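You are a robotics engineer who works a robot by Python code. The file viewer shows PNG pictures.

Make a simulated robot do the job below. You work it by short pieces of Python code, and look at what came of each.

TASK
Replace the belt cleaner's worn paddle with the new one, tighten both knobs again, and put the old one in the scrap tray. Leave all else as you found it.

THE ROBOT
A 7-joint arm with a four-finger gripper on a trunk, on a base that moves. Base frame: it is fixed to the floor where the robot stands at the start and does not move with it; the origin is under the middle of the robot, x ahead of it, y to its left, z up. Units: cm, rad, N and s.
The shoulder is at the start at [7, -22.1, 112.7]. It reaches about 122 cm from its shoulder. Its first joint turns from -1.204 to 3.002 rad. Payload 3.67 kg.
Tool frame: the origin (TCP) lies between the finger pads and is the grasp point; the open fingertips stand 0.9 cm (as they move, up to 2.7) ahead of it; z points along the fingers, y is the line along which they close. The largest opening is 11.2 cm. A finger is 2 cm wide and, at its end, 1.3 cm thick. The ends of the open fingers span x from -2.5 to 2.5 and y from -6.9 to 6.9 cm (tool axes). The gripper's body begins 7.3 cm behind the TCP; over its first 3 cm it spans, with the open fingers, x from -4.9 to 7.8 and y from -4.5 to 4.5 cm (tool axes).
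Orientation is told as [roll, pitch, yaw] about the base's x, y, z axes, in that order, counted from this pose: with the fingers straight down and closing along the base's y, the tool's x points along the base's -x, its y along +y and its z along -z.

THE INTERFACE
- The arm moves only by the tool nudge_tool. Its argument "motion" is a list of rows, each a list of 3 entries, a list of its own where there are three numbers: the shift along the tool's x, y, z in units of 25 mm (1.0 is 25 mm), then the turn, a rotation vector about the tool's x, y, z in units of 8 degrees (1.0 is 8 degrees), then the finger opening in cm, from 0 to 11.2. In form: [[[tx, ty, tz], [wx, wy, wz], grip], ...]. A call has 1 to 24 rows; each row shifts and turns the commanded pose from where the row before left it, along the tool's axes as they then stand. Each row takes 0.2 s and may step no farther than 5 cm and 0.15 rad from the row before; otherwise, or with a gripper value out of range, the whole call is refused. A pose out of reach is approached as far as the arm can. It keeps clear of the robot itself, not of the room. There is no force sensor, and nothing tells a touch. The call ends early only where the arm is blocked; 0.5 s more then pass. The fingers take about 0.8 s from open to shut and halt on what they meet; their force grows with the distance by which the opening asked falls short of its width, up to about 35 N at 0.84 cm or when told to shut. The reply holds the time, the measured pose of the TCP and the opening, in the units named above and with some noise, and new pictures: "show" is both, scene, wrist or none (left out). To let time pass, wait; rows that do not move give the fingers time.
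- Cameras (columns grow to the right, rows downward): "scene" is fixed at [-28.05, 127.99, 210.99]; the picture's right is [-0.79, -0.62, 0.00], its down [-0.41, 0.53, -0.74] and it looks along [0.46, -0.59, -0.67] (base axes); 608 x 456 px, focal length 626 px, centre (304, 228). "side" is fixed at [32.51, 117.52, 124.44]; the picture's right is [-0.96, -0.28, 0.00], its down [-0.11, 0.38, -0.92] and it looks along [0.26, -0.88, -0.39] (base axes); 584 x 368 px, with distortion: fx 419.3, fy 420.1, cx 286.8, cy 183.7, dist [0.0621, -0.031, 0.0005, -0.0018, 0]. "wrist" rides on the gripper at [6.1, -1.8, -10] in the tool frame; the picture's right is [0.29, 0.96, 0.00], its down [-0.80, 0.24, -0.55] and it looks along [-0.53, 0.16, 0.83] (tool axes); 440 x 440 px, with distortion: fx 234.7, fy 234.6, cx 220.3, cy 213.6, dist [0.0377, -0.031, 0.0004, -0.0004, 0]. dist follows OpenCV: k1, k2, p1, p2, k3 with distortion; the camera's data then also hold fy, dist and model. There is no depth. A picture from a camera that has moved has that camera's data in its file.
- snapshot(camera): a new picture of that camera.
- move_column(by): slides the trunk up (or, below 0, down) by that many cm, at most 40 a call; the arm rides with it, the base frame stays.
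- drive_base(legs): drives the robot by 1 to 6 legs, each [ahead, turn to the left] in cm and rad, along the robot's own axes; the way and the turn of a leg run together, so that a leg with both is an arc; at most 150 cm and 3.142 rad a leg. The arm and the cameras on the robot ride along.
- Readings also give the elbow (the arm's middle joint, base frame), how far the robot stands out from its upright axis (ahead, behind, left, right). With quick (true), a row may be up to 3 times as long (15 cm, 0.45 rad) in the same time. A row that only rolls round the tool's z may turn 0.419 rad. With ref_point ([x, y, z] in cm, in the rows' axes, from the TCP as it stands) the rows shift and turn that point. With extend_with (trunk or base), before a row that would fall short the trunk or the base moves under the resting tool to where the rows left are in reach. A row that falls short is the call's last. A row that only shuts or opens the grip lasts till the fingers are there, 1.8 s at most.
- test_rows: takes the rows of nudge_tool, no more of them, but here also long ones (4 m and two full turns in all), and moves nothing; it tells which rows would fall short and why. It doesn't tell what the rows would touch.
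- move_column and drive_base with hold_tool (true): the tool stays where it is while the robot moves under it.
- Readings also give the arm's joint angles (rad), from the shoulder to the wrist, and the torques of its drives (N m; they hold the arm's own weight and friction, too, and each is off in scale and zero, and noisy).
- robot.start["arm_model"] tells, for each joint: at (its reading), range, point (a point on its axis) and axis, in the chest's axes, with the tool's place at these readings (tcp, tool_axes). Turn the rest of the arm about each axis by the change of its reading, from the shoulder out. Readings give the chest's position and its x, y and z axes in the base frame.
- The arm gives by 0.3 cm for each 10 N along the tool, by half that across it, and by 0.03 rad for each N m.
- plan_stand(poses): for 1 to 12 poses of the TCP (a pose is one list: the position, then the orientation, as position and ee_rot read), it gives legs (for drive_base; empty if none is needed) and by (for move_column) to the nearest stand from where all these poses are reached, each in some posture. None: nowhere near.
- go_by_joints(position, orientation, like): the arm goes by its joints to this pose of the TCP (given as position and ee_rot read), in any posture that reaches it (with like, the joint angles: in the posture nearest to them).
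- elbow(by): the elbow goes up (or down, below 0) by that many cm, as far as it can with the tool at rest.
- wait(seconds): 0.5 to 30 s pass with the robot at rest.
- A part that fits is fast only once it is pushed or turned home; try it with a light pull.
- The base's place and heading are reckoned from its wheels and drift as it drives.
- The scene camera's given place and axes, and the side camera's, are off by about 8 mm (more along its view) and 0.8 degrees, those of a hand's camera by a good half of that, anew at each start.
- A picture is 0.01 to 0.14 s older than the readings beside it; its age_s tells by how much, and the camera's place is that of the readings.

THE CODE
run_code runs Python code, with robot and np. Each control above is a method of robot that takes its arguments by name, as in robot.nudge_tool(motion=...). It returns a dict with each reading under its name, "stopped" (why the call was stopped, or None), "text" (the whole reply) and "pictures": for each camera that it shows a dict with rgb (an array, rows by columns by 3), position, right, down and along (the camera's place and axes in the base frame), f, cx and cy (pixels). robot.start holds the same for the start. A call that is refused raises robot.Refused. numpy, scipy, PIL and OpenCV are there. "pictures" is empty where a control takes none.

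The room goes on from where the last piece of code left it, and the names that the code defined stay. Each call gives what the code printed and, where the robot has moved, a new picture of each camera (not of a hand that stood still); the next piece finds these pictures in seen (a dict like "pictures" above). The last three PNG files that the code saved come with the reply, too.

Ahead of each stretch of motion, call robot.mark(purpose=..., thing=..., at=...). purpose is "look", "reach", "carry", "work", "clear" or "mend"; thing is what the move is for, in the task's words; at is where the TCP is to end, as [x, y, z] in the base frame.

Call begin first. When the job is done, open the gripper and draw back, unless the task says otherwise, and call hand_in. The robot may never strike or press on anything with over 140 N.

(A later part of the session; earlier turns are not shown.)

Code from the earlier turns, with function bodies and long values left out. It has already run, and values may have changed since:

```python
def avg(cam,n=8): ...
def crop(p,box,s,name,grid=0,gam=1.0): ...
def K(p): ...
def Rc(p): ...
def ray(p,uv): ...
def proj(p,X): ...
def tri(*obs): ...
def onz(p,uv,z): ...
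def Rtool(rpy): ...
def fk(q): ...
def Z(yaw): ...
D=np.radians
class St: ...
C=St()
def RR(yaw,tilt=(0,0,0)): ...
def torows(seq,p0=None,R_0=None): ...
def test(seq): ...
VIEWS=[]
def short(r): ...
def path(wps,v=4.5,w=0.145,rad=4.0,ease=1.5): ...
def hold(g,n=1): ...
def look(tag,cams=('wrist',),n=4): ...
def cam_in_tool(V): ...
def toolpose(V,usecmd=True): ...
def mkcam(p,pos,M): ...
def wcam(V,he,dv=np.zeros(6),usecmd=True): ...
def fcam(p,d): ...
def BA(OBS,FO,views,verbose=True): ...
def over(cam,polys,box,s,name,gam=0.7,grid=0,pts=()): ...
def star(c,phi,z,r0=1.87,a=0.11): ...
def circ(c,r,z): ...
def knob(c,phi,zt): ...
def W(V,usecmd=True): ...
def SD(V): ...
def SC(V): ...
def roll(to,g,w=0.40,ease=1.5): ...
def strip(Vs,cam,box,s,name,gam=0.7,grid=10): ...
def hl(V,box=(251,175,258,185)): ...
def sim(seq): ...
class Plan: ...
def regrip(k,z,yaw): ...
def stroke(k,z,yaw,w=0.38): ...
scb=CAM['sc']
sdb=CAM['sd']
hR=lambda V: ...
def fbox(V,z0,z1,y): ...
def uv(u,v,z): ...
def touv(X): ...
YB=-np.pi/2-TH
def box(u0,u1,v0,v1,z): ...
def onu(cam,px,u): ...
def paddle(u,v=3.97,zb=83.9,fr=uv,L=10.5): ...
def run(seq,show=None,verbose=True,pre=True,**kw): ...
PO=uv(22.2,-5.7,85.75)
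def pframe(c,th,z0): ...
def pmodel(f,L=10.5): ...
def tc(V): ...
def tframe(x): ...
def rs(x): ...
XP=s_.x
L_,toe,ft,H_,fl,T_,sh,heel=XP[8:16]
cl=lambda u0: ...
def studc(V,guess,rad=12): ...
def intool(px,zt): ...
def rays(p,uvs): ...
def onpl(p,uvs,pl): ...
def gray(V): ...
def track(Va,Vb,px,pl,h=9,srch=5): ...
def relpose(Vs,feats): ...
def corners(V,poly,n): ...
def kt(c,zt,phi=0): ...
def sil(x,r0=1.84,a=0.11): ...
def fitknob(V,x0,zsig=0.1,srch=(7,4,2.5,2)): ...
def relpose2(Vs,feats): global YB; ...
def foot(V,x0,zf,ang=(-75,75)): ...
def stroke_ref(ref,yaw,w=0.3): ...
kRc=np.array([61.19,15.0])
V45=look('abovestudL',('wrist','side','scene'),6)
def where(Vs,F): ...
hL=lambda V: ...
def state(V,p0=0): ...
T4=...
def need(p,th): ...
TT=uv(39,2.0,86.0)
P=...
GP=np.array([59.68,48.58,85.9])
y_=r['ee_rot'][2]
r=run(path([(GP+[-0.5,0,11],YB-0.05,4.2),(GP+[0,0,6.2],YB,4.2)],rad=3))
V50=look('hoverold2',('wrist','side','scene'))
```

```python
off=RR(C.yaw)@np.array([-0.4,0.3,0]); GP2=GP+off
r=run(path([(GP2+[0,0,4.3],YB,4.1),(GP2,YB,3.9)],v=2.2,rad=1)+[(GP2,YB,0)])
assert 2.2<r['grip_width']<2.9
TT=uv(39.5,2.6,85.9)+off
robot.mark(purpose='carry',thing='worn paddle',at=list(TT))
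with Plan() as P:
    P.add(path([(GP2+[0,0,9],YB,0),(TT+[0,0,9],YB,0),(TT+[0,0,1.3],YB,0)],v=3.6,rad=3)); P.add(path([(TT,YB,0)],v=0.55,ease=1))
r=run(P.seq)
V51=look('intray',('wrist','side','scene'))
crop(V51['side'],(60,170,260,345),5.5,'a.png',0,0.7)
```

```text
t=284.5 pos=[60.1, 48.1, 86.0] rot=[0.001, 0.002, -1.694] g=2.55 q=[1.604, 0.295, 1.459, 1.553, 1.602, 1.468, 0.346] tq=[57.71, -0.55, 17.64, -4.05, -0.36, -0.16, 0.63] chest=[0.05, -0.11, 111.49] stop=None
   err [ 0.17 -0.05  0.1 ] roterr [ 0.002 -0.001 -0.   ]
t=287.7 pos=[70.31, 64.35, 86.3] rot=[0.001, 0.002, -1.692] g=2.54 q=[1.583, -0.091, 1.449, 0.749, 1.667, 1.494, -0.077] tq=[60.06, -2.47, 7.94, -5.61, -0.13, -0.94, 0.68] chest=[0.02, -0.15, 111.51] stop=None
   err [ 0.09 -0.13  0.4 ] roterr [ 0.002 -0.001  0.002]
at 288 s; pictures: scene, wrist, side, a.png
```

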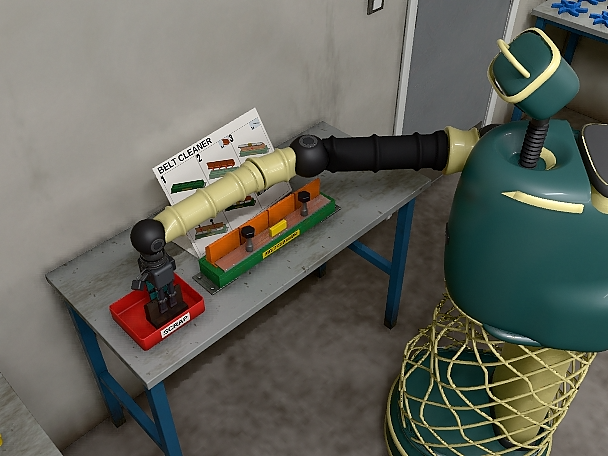

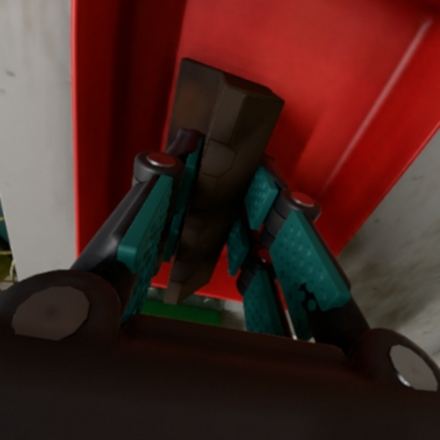

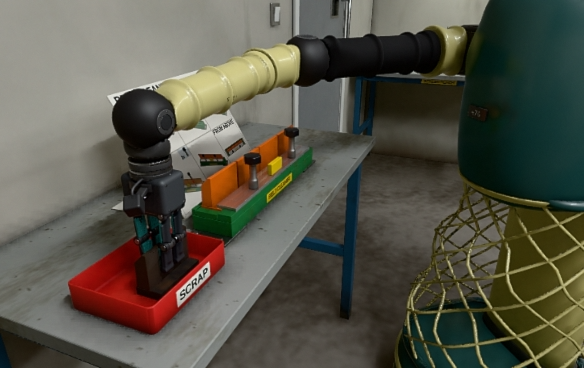

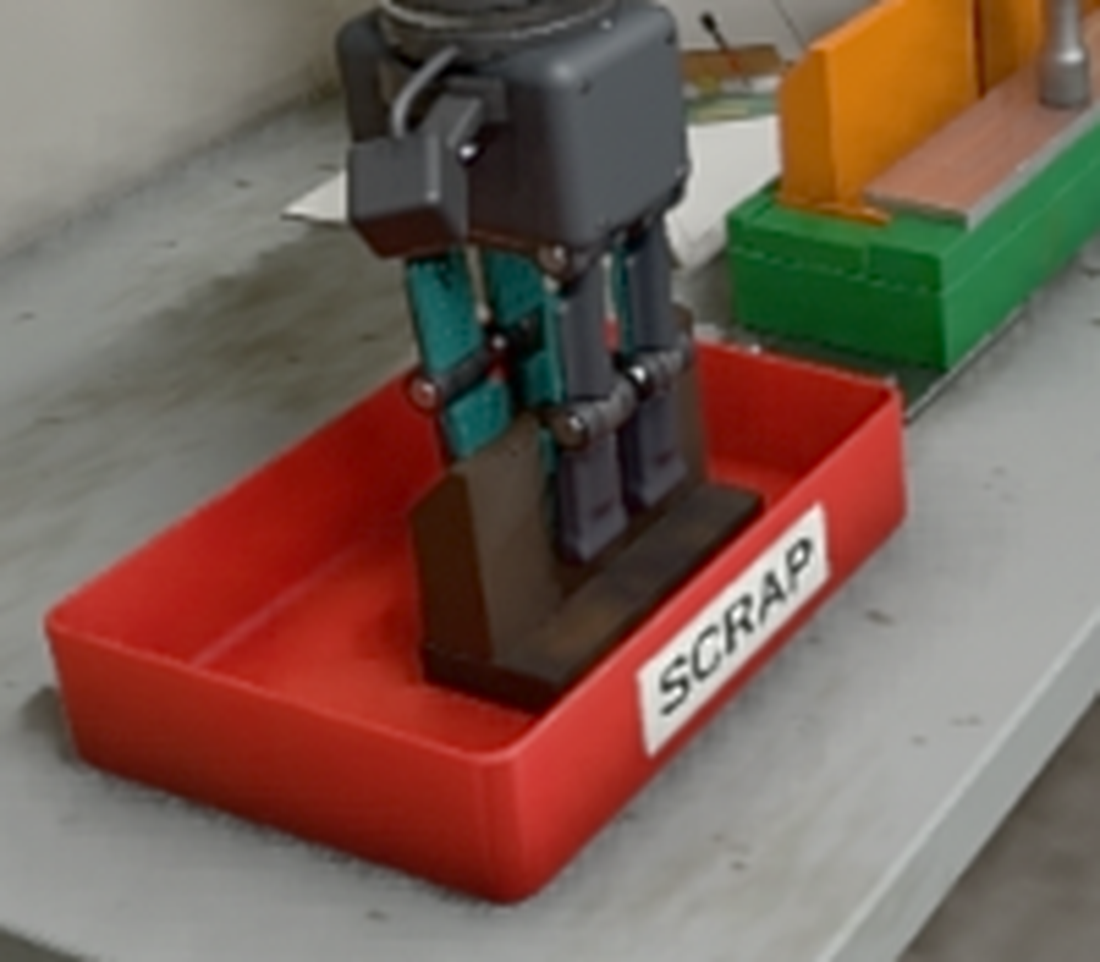

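```python
END=np.array([50.,52.,108.])
robot.mark(purpose='clear',thing='worn paddle',at=list(END))
with Plan() as P:
    P.add([(TT+[0,0,0.25],YB,4.8)]); P.add(path([(TT+[0,0,7],YB,5.5),(TT+[-3,-2,17],YB,9),(END,YB,11.2)],rad=4)); P.add(hold(11.2))
r=run(P.seq)
VE=look('end',('wrist','side','scene'),6)
strip([VIEWS[0],VE],'side',(185,115,325,245),4.6,'a.png',grid=0)
strip([VIEWS[0],VE],'scene',(100,100,350,360),2.6,'b.png',grid=0)
crop(VE['side'],(60,60,380,345),3.8,'c.png',0,0.8)
print(hL(VE),hL(VIEWS[0]),hR(VE),hR(VIEWS[0]))
```

```text
t=290.5 pos=[49.91, 51.96, 108.0] rot=[0.005, 0.005, -1.689] g=11.02 q=[1.854, 0.171, 1.581, 1.539, 1.841, 1.635, 0.466] tq=[55.45, 2.17, 17.56, -8.04, -0.18, 0.02, 0.8] chest=[0.01, -0.01, 111.45] stop=None
   err [-0.09 -0.04  0.  ] roterr [ 0.004 -0.006  0.005]
(254.49, 179.67) (254.47, 179.63) (np.float64(292.47), np.float64(149.78)) (np.float64(292.49), np.float64(149.79))
at 290 s; pictures: scene, wrist, side, a.png, b.png, c.png
```

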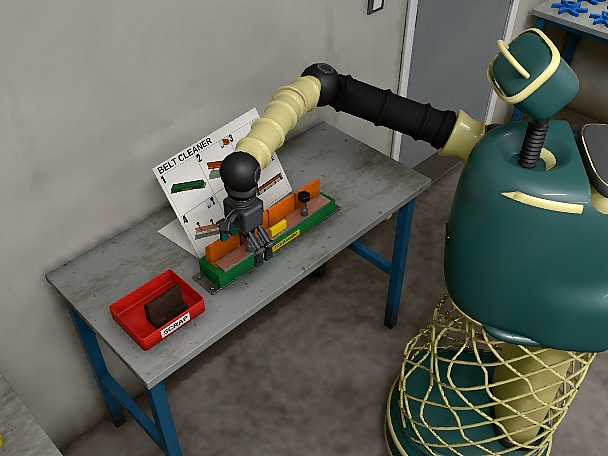

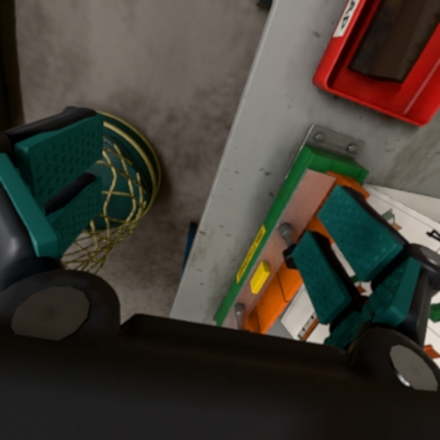

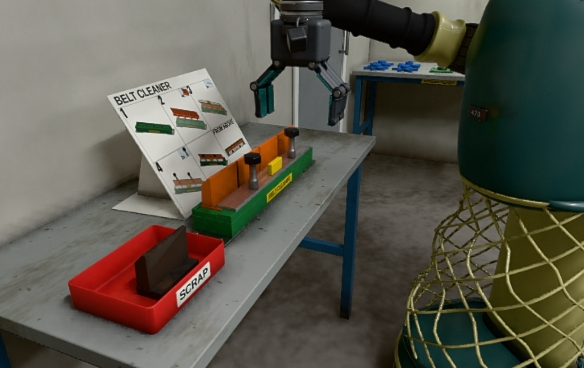

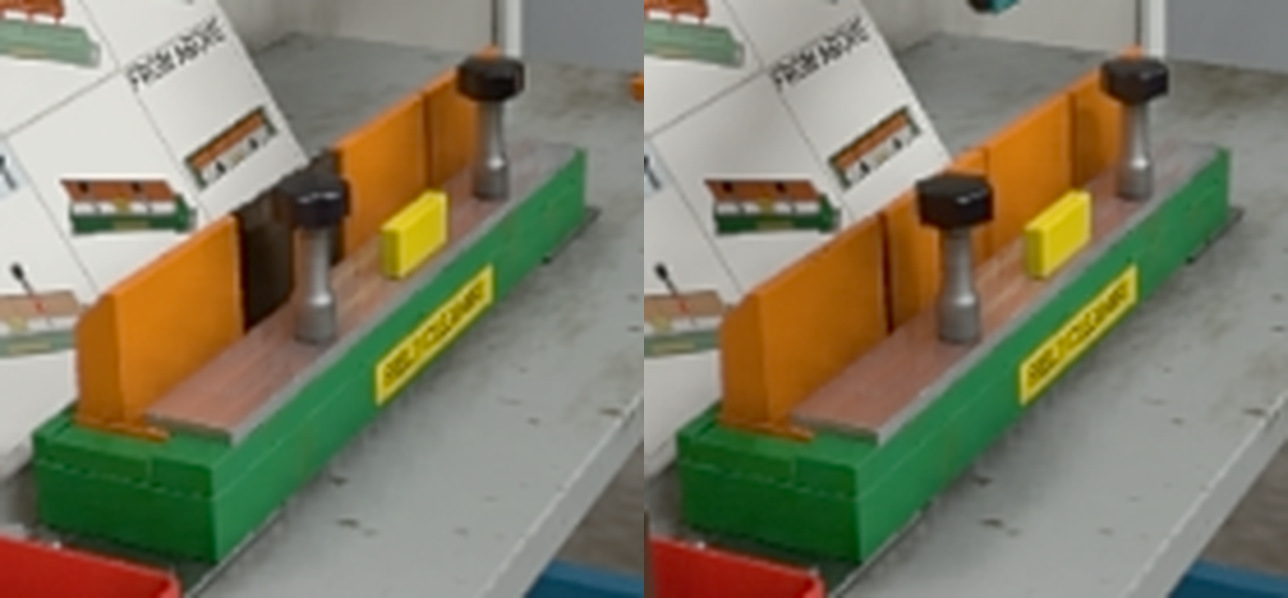

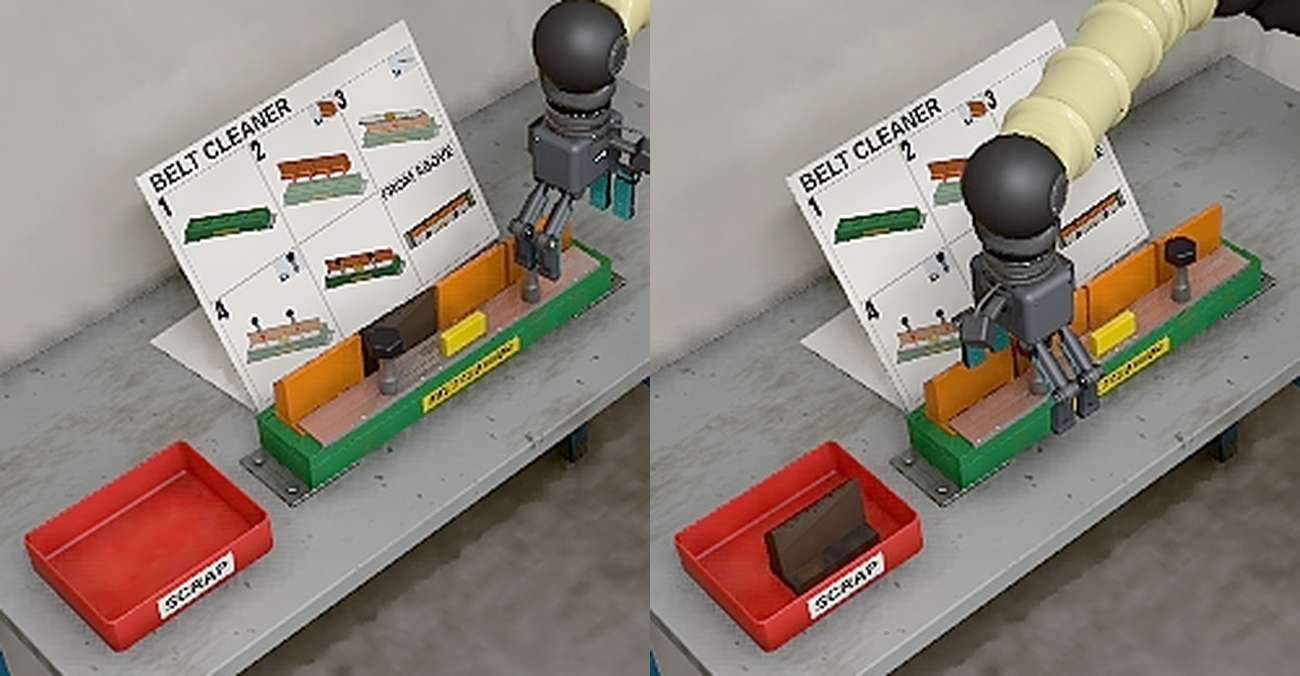

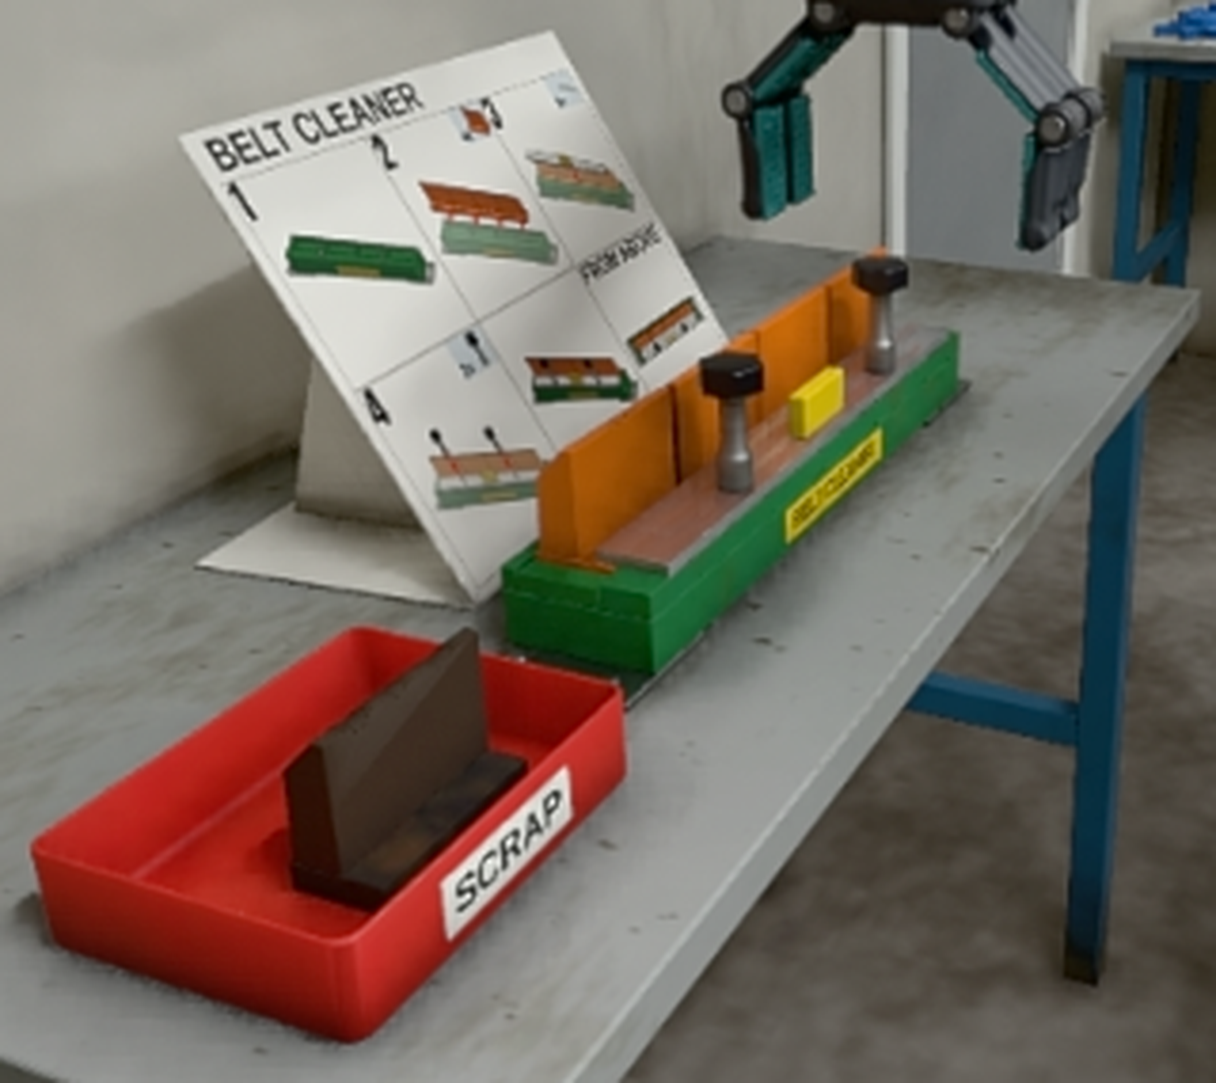

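Request:
hand_in()

```text
Handed in.
```

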